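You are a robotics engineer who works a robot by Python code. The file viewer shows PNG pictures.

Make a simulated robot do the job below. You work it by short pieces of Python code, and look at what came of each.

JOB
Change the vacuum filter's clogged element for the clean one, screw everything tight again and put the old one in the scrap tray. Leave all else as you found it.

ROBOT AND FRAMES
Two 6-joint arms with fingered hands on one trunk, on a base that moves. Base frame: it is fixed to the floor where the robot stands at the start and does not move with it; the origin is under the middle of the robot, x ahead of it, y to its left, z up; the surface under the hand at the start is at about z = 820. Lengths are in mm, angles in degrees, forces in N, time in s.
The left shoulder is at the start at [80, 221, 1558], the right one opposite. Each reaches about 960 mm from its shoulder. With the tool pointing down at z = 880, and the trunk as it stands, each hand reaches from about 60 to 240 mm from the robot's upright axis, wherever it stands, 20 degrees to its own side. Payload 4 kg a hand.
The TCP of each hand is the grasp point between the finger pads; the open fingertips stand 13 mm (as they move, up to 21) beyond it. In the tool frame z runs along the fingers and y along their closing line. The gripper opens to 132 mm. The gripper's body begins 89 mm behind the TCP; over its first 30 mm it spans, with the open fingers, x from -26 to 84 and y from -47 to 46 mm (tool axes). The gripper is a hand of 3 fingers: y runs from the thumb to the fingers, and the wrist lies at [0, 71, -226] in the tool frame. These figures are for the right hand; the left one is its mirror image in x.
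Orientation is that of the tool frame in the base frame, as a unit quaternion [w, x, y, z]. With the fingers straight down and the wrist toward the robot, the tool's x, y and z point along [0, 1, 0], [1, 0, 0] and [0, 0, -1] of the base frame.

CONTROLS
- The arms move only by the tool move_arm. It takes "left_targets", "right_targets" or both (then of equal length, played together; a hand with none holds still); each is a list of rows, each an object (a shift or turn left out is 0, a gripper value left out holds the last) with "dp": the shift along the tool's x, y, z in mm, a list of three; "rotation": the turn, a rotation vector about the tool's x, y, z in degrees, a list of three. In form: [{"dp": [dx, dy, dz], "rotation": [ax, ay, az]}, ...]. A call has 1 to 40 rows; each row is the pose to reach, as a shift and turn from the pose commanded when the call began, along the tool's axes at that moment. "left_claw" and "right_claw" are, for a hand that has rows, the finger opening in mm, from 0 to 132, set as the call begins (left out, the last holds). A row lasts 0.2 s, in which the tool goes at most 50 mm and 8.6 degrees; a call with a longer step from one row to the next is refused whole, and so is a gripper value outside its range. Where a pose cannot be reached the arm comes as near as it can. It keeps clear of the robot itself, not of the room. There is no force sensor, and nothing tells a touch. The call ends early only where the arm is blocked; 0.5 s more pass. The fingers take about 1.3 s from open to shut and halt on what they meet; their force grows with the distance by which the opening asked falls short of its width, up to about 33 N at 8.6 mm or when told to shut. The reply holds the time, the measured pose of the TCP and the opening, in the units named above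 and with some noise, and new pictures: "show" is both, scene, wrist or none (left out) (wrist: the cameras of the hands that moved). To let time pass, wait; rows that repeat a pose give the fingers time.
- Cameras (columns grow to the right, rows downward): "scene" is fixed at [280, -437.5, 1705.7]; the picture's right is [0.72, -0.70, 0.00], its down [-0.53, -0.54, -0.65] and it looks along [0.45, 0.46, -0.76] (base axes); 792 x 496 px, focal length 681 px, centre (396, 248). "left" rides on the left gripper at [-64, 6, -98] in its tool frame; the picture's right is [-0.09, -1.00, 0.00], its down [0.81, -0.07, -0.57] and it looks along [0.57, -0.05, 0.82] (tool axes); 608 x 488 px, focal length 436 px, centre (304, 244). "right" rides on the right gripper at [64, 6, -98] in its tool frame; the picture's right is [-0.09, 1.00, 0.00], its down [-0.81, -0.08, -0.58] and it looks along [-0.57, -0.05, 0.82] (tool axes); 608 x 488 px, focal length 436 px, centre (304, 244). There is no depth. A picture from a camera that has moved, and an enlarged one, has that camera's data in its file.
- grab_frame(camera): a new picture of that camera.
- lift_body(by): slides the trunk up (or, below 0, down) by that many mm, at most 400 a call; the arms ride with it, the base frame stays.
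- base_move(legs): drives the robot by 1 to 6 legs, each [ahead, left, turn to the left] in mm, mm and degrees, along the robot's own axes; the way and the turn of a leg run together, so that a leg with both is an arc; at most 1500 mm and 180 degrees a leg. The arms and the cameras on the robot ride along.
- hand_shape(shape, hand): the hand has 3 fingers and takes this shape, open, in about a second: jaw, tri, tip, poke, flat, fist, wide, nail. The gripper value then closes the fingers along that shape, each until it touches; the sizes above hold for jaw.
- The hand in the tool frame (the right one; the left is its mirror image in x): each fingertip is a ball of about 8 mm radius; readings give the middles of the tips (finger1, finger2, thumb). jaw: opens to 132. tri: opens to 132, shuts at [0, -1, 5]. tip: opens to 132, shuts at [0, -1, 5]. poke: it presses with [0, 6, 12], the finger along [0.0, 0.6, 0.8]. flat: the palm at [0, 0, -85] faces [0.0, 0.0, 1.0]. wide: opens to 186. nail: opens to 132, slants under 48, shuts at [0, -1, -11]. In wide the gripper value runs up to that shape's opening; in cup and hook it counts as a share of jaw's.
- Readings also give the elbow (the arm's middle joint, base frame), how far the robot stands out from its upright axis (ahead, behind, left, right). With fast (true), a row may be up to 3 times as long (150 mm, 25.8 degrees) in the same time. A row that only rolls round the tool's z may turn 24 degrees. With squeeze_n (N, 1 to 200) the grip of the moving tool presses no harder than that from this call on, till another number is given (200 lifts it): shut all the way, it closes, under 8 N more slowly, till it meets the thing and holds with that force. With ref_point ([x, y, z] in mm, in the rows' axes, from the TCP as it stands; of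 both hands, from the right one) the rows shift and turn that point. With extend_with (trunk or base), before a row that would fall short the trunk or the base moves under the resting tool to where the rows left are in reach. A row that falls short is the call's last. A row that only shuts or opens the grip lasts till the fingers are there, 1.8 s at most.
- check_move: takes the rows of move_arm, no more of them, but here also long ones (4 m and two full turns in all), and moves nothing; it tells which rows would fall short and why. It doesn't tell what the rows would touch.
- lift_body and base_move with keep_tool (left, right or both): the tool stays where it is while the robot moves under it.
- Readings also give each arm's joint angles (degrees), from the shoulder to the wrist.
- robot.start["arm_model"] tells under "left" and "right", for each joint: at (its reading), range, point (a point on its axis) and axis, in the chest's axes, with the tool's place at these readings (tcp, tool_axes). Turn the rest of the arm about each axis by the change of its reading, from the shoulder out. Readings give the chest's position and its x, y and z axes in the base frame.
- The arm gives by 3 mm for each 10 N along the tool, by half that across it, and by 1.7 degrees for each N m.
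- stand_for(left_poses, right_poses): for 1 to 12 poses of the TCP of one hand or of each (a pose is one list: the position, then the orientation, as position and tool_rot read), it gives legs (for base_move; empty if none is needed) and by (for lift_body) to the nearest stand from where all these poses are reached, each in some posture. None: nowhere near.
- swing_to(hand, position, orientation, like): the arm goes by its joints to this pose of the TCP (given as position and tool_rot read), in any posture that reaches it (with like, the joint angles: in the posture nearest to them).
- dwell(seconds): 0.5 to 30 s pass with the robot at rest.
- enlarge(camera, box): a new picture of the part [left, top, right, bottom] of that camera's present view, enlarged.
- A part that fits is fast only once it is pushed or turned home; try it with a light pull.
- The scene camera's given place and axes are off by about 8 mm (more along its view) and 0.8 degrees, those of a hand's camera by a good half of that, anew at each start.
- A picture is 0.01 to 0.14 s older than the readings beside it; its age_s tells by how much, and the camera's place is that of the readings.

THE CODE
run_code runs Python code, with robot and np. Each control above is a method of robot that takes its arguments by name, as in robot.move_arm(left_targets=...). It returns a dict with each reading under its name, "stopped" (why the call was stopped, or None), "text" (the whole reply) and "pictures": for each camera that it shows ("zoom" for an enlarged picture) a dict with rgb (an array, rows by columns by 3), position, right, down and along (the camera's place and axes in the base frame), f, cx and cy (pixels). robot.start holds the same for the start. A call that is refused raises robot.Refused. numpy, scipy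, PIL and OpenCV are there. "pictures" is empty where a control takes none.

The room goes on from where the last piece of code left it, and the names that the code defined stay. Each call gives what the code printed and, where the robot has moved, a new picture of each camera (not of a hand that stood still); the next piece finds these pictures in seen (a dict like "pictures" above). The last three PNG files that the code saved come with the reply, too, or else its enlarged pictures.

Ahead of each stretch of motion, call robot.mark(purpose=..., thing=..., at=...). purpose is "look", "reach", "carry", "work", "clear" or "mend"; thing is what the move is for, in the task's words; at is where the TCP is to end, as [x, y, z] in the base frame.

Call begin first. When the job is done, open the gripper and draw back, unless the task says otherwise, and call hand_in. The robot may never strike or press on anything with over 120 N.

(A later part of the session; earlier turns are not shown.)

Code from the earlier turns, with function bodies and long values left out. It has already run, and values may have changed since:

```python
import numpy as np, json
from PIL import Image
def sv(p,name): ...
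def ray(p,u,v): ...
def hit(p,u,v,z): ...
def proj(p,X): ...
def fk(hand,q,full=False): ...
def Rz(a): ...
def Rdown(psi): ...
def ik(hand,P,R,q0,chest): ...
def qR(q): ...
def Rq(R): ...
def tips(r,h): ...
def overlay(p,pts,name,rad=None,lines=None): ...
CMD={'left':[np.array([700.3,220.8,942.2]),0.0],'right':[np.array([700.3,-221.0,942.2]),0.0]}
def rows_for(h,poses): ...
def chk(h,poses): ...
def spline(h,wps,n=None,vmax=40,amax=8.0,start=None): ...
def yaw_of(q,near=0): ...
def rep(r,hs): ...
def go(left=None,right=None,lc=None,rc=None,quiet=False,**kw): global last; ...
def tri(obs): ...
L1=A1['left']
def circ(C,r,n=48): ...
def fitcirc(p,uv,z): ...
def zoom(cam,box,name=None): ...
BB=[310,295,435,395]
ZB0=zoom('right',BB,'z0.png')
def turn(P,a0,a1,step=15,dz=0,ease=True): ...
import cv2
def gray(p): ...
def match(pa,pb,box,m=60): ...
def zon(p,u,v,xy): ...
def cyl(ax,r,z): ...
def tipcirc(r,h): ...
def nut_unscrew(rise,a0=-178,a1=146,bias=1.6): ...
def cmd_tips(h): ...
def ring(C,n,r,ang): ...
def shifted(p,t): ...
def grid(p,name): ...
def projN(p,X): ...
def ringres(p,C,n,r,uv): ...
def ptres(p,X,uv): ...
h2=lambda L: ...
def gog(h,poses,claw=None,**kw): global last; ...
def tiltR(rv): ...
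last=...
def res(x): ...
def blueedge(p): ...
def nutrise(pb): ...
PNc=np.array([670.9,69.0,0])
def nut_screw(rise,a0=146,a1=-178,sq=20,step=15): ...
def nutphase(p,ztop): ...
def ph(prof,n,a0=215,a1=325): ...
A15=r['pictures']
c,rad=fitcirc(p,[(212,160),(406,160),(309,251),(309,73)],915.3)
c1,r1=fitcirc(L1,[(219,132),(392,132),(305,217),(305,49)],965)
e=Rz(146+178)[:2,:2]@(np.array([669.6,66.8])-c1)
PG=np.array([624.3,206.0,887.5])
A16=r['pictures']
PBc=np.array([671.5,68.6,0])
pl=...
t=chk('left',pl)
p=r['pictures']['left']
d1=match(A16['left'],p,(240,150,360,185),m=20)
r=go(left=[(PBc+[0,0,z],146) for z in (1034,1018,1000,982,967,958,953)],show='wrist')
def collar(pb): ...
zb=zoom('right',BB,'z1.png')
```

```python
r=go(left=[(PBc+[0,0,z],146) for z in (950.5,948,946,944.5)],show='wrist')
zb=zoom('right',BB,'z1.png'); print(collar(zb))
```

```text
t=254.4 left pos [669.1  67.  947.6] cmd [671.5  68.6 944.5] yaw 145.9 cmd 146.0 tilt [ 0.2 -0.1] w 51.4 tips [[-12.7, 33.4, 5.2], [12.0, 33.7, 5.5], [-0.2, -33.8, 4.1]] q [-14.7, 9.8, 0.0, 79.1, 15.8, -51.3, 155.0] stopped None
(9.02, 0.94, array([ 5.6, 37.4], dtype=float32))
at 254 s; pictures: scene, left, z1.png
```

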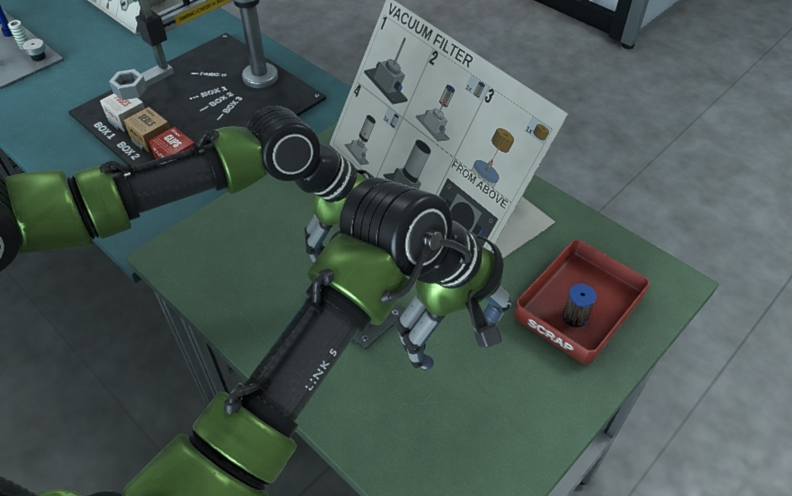

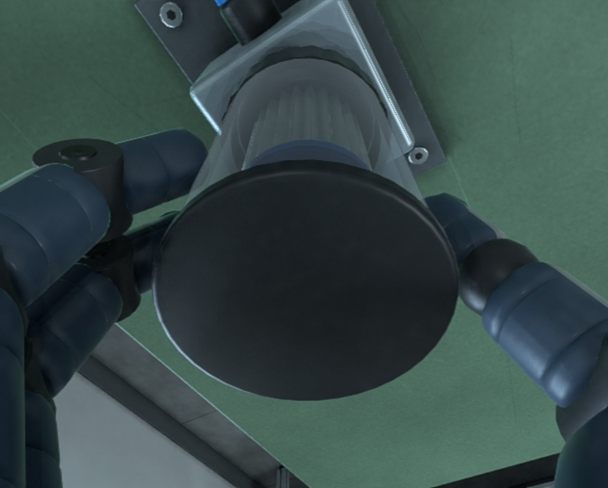

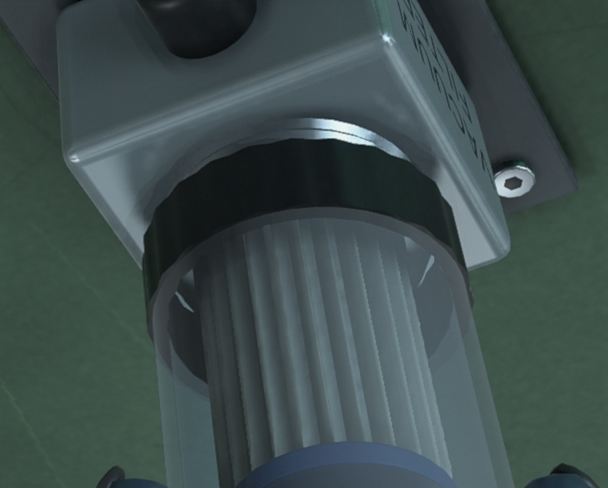

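```python
robot.mark(purpose='work',thing='filter bowl',at=[670,68,940])
pl=turn(PBc+[0,0,944.5],146,90,step=9,dz=-0.3)
pl=[(P+(PNc-PBc)*(i+1)/len(pl),a) for i,(P,a) in enumerate(pl)]
pl+=turn(PNc+[0,0,944.2],90,-178,step=14,dz=-1.6)
r=go(left=pl)
c=collar(zoom('right',BB,'z1.png')); print(c,'expected',9.02-2.7); rise=c[0]
ok=abs(rise-6.32)<0.5
for i in range(2):
    if not ok: break
    P=PNc+[0,0,938.5+rise]
    go(left=[(P+[0,0,-1],-178)]*2+turn(P,-178,146,step=20),lc=72,quiet=True)
    go(left=[(P,146)],lc=0,squeeze_n=20,quiet=True)
    r=go(left=turn(P,146,-178,step=15,dz=-2.7))
    c=collar(zoom('right',BB,'z1.png')); print(c,'expected',rise-2.7); ok=abs(c[0]-rise+2.7)<0.5; rise=c[0]
```

```text
t=260.8 left pos [670.   69.3 945.3] cmd [670.9  69.  942.6] yaw -178.1 cmd -178.0 tilt [-0.   0.2] w 51.1 tips [[-12.3, 32.2, 4.8], [11.9, 33.2, 4.7], [-0.2, -33.8, 4.1]] q [-20.4, 10.0, 0.0, 78.4, -18.2, -51.9, -151.1] stopped None
(6.25, 0.93, array([ 4.4, 25.8], dtype=float32)) expected 6.319999999999999
t=272.2 left pos [669.4  67.6 945.2] cmd [670.9  69.  942. ] yaw -178.4 cmd -178.0 tilt [ 0.1 -0.1] w 51.2 tips [[-12.4, 31.7, 5.1], [11.9, 32.4, 5.0], [0.7, -34.6, 3.0]] q [-20.3, 9.8, 0.0, 78.4, -17.9, -51.5, -151.4] stopped None
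(3.46, 0.93, array([ 2. , 14.4], dtype=float32)) expected 3.55
t=283.6 left pos [669.7  67.7 940.1] cmd [670.9  69.  939.3] yaw -178.2 cmd -178.0 tilt [ 0.2 -0.2] w 50.9 tips [[-12.0, 31.6, 4.7], [11.9, 33.4, 4.8], [0.3, -34.8, 3.7]] q [-20.4, 9.9, 0.0, 77.7, -18.4, -50.9, -150.8] stopped None
(0.79, 0.93, array([0.3, 3.3], dtype=float32)) expected 0.7599999999999998
at 284 s; pictures: scene, left, z1.png
```

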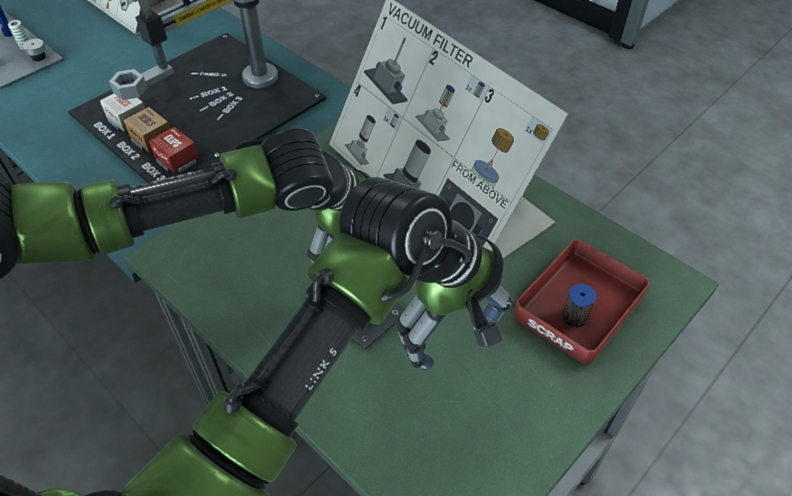

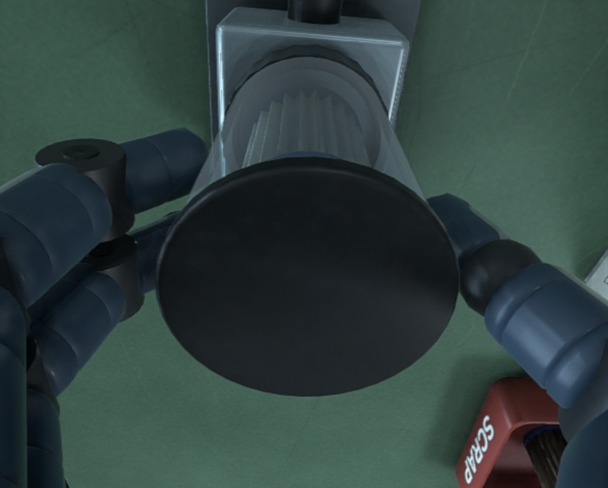

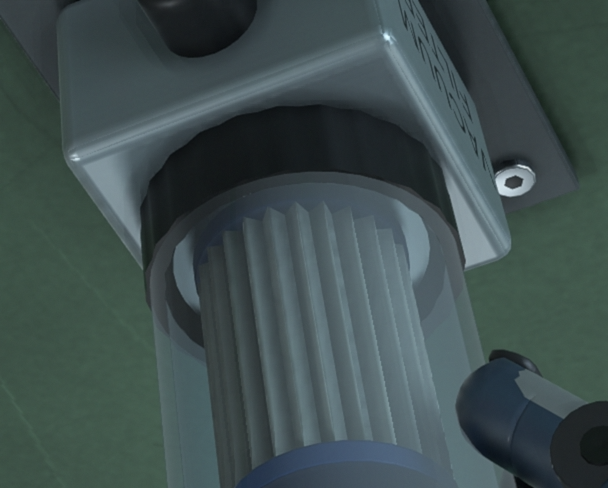

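```python
P=PNc+[0,0,939.5]
go(left=[(P,-178)]*2+turn(P,-178,-10,step=20),lc=72,quiet=True)
go(left=[(P,-10)],lc=0,squeeze_n=40,quiet=True)
r=go(left=turn(P,-10,-106,step=12,dz=-0.8))
CZ=[240,30,380,90]
k0=zoom('left',CZ,'z0.png'); print(collar(zoom('right',BB)))
a=-106
for i in range(4):
    r=go(left=[(CMD['left'][0],a-5),(CMD['left'][0],a-10)]); a-=10
    lag=yaw_of(r['left_tool_rot'],a)-a
    k1=zoom('left',CZ,'z1.png'); m=match(k0,k1,(170,130,440,200),m=40)
    print(a,'lag',round(lag,1),m,collar(zoom('right',BB,'z2.png')))
    if lag>1.2: break
```

```text
t=291.5 left pos [669.1  67.3 939.3] cmd [670.9  69.  938.7] yaw -105.9 cmd -106.0 tilt [-0.  -0.1] w 50.3 tips [[-12.4, 33.1, 5.5], [12.1, 32.0, 4.6], [0.4, -34.2, 3.3]] q [-25.2, 23.2, 0.0, 58.7, -39.3, -89.6, -77.5] stopped None
(0.04, 0.96, array([-0.4,  0.2], dtype=float32))
t=292.5 left pos [669.1  67.3 939.2] cmd [670.9  69.  938.7] yaw -115.5 cmd -116.0 tilt [-0.1 -0.2] w 50.3 tips [[-12.4, 33.1, 5.5], [12.1, 32.0, 4.6], [0.4, -34.2, 3.3]] q [-25.2, 20.7, 0.0, 62.6, -40.0, -84.5, -85.8] stopped None
-116 lag 0.5 (array([-3.5,  1. ], dtype=float32), 0.92) (-0.04, 0.94, array([-0. , -0.2], dtype=float32))
t=293.4 left pos [669.2  67.2 939.2] cmd [670.9  69.  938.7] yaw -123.6 cmd -126.0 tilt [-0.1 -0.3] w 50.3 tips [[-12.4, 33.1, 5.5], [12.1, 32.0, 4.6], [0.4, -34.2, 3.3]] q [-25.1, 18.7, 0.0, 65.5, -40.0, -79.8, -92.6] stopped None
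-126 lag 2.4 (array([-21.2,  -2.2], dtype=float32), 0.86) (-0.03, 0.94, array([ 0.3, -0.2], dtype=float32))
at 293 s; pictures: scene, left, z0.png, z1.png, z2.png
```

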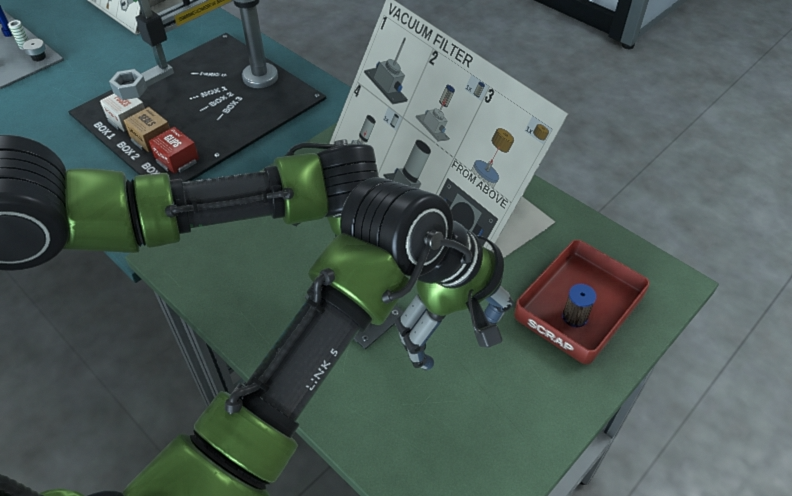

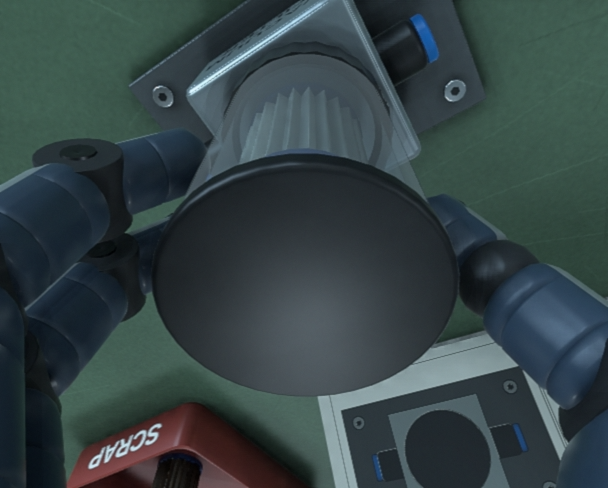

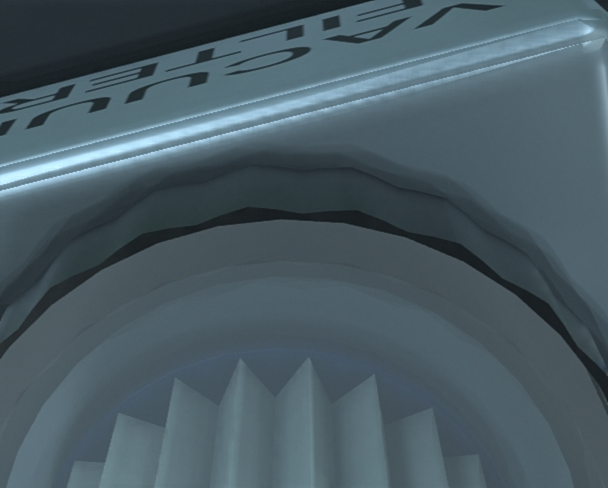

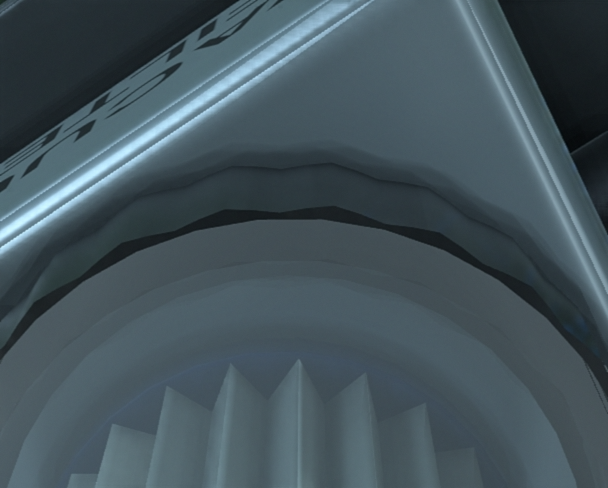

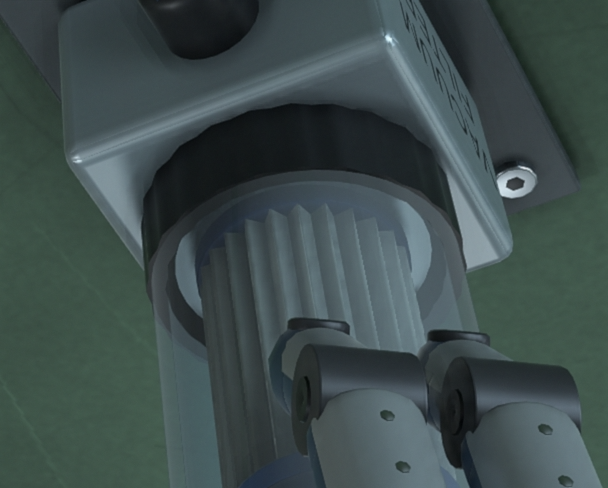

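```python
zb=zoom('right',BB); s,_=match(ZB0,zb,(45,130,110,190)); s2,_=match(ZB0,zb,(350,15,410,70)); print(s,s2)
def enh(p,dx,dy):
    g=gray(p); M=np.float32([[1,0,-dx],[0,1,-dy]]); g=cv2.warpAffine(g,M,(g.shape[1],g.shape[0]))
    c=g[85:235,130:460]; return cv2.resize(np.clip(c*3.2,0,255).astype(np.uint8),None,fx=3,fy=3,interpolation=cv2.INTER_CUBIC)
m=(s+s2)/2
Image.fromarray(np.vstack([enh(ZB0,0,0),enh(zb,m[0],m[1])])).save('z0.png')
```

```text
[8.3 0.8] [8.6 1.3]
at 293 s; pictures: z0.png
```

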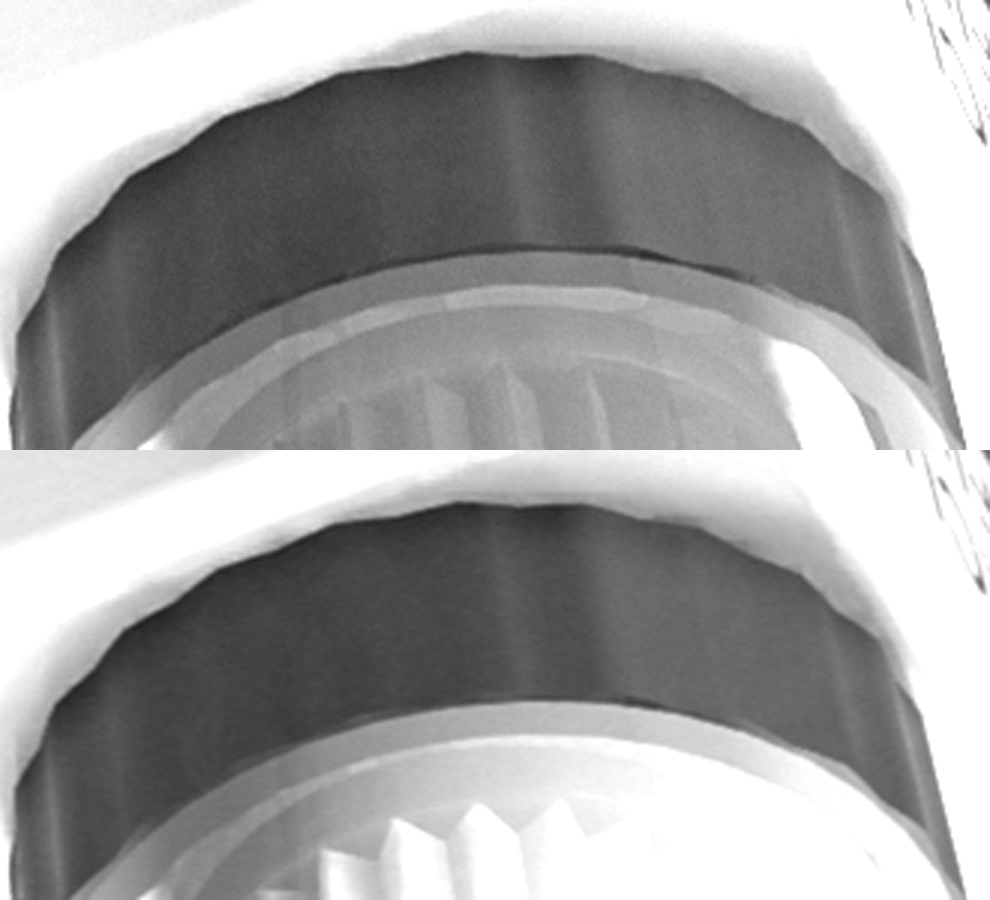

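```python
zb0=zb
r=go(left=[(CMD['left'][0],-129),(CMD['left'][0],-132)])
k2=zoom('left',CZ,'z1.png'); print('lag',yaw_of(r['left_tool_rot'],-132)+132,match(k1,k2,(170,130,440,200),m=45))
zb=zoom('right',BB); print(collar(zb))
s,_=match(zb0,zb,(53,130,118,190))
Image.fromarray(np.vstack([enh(zb0,8,1),enh(zb,8+s[0],1+s[1])])).save('z0.png')
```

```text
t=294.3 left pos [671.1  66.7 939.7] cmd [670.9  69.  938.7] yaw -129.9 cmd -132.0 tilt [ 0.2 -0.2] w 50.5 tips [[-11.7, 34.0, 6.2], [12.1, 30.5, 5.6], [0.4, -34.2, 3.3]] q [-25.1, 17.7, 0.0, 67.1, -39.8, -76.1, -97.7] stopped None
lag 2.121838488044091 (array([-28.5, -45. ]), 0.91)
(-0.09, 0.94, array([-0.2, -0.4], dtype=float32))
at 294 s; pictures: scene, left, z1.png, z0.png
```

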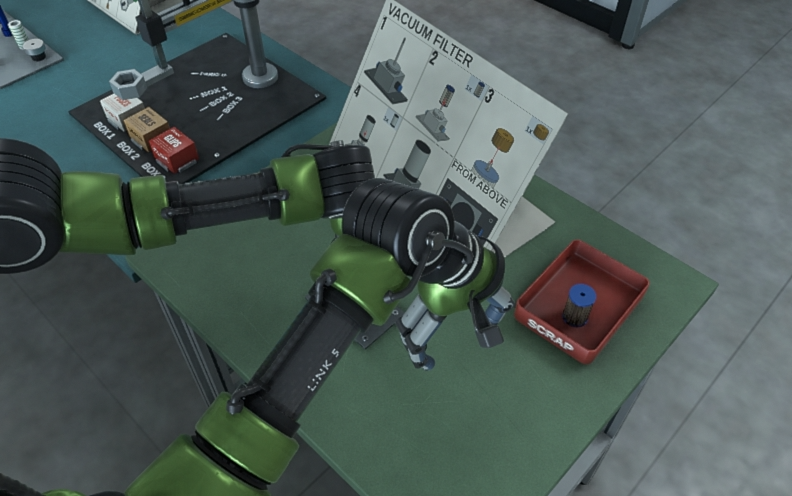

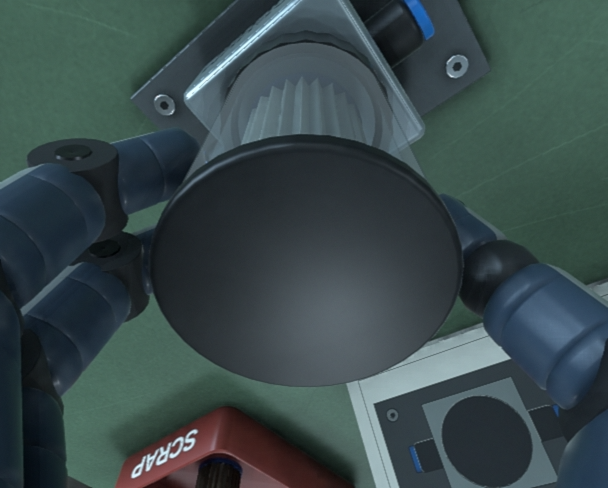

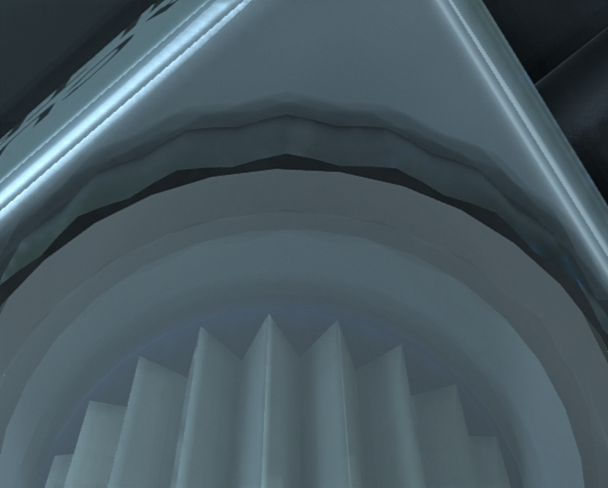

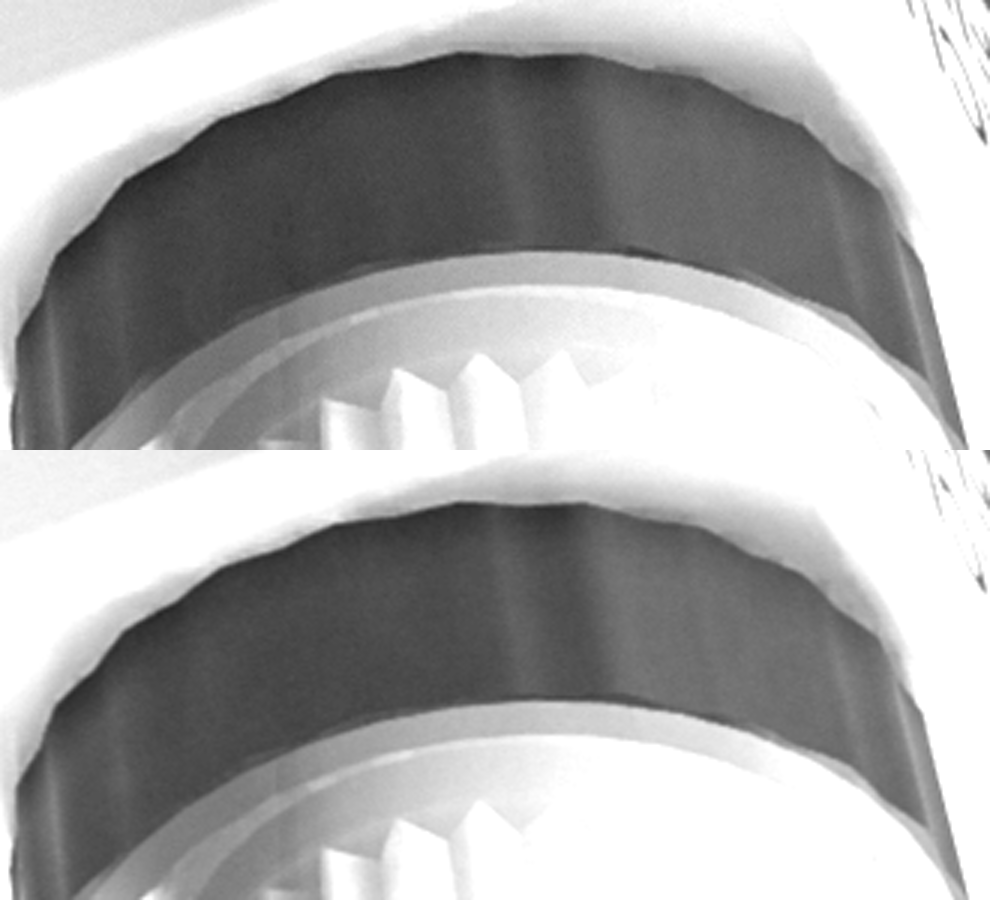

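```python
P=CMD['left'][0]
pl=[(P,-131)]*3+spline('left',[(P+[0,0,25],-132),(P+[0,4,58],-136),((668,130,1030),-145),((660,205,1045),-150)],vmax=25)
t=chk('left',pl); print(t)
if 'every row' in t:
    robot.mark(purpose='clear',thing='filter bowl',at=[659,204,1046])
    r=go(left=pl,lc=100,show='both')
    print(collar(zoom('right',BB)))
    zoom('right',[280,230,480,470],'z0.png'); zoom('scene',[495,230,675,370],'z1.png')
```

```text
every row is in reach
left fingertips at the last pose, as now bent (base frame): [[623.0, 198.0, 1041.0], [637.0, 178.0, 1041.0], [688.0, 221.0, 1043.0]]
t=297.3 left pos [ 656.7  204.1 1045.9] cmd [ 660.  205. 1045.] yaw -150.3 cmd -150.0 tilt [-0.1 -0.2] w 99.4 tips [[-11.8, 57.0, 4.9], [11.5, 57.8, 5.1], [-0.2, -58.8, 3.7]] q [-7.1, 6.1, 0.0, 100.2, -23.7, -73.8, -143.0] stopped None
(-0.14, 0.94, array([-0.7, -0.5], dtype=float32))
at 297 s; pictures: scene, left, z0.png, z1.png
```

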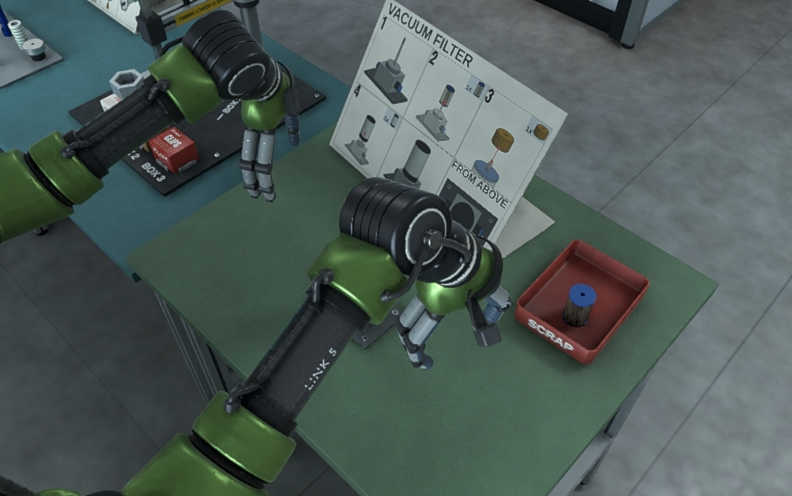

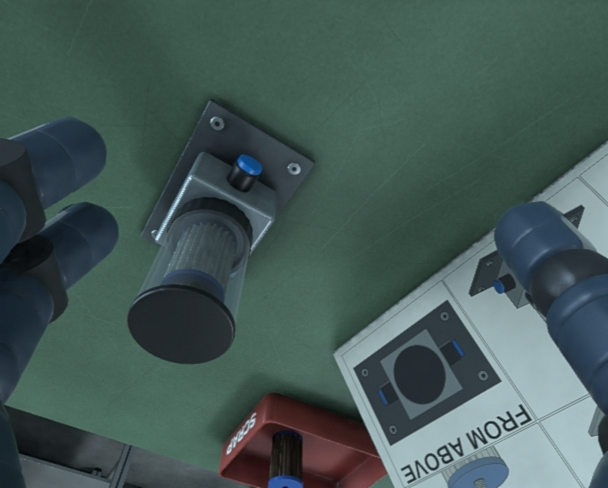

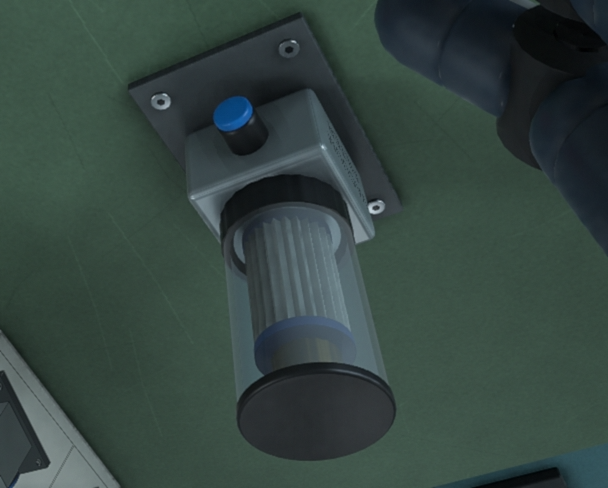

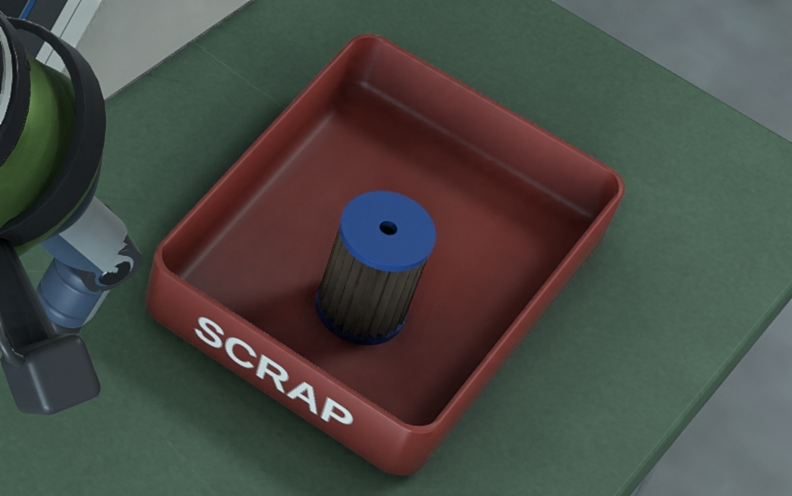

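Request:
hand_in()

```text
Handed in.
```

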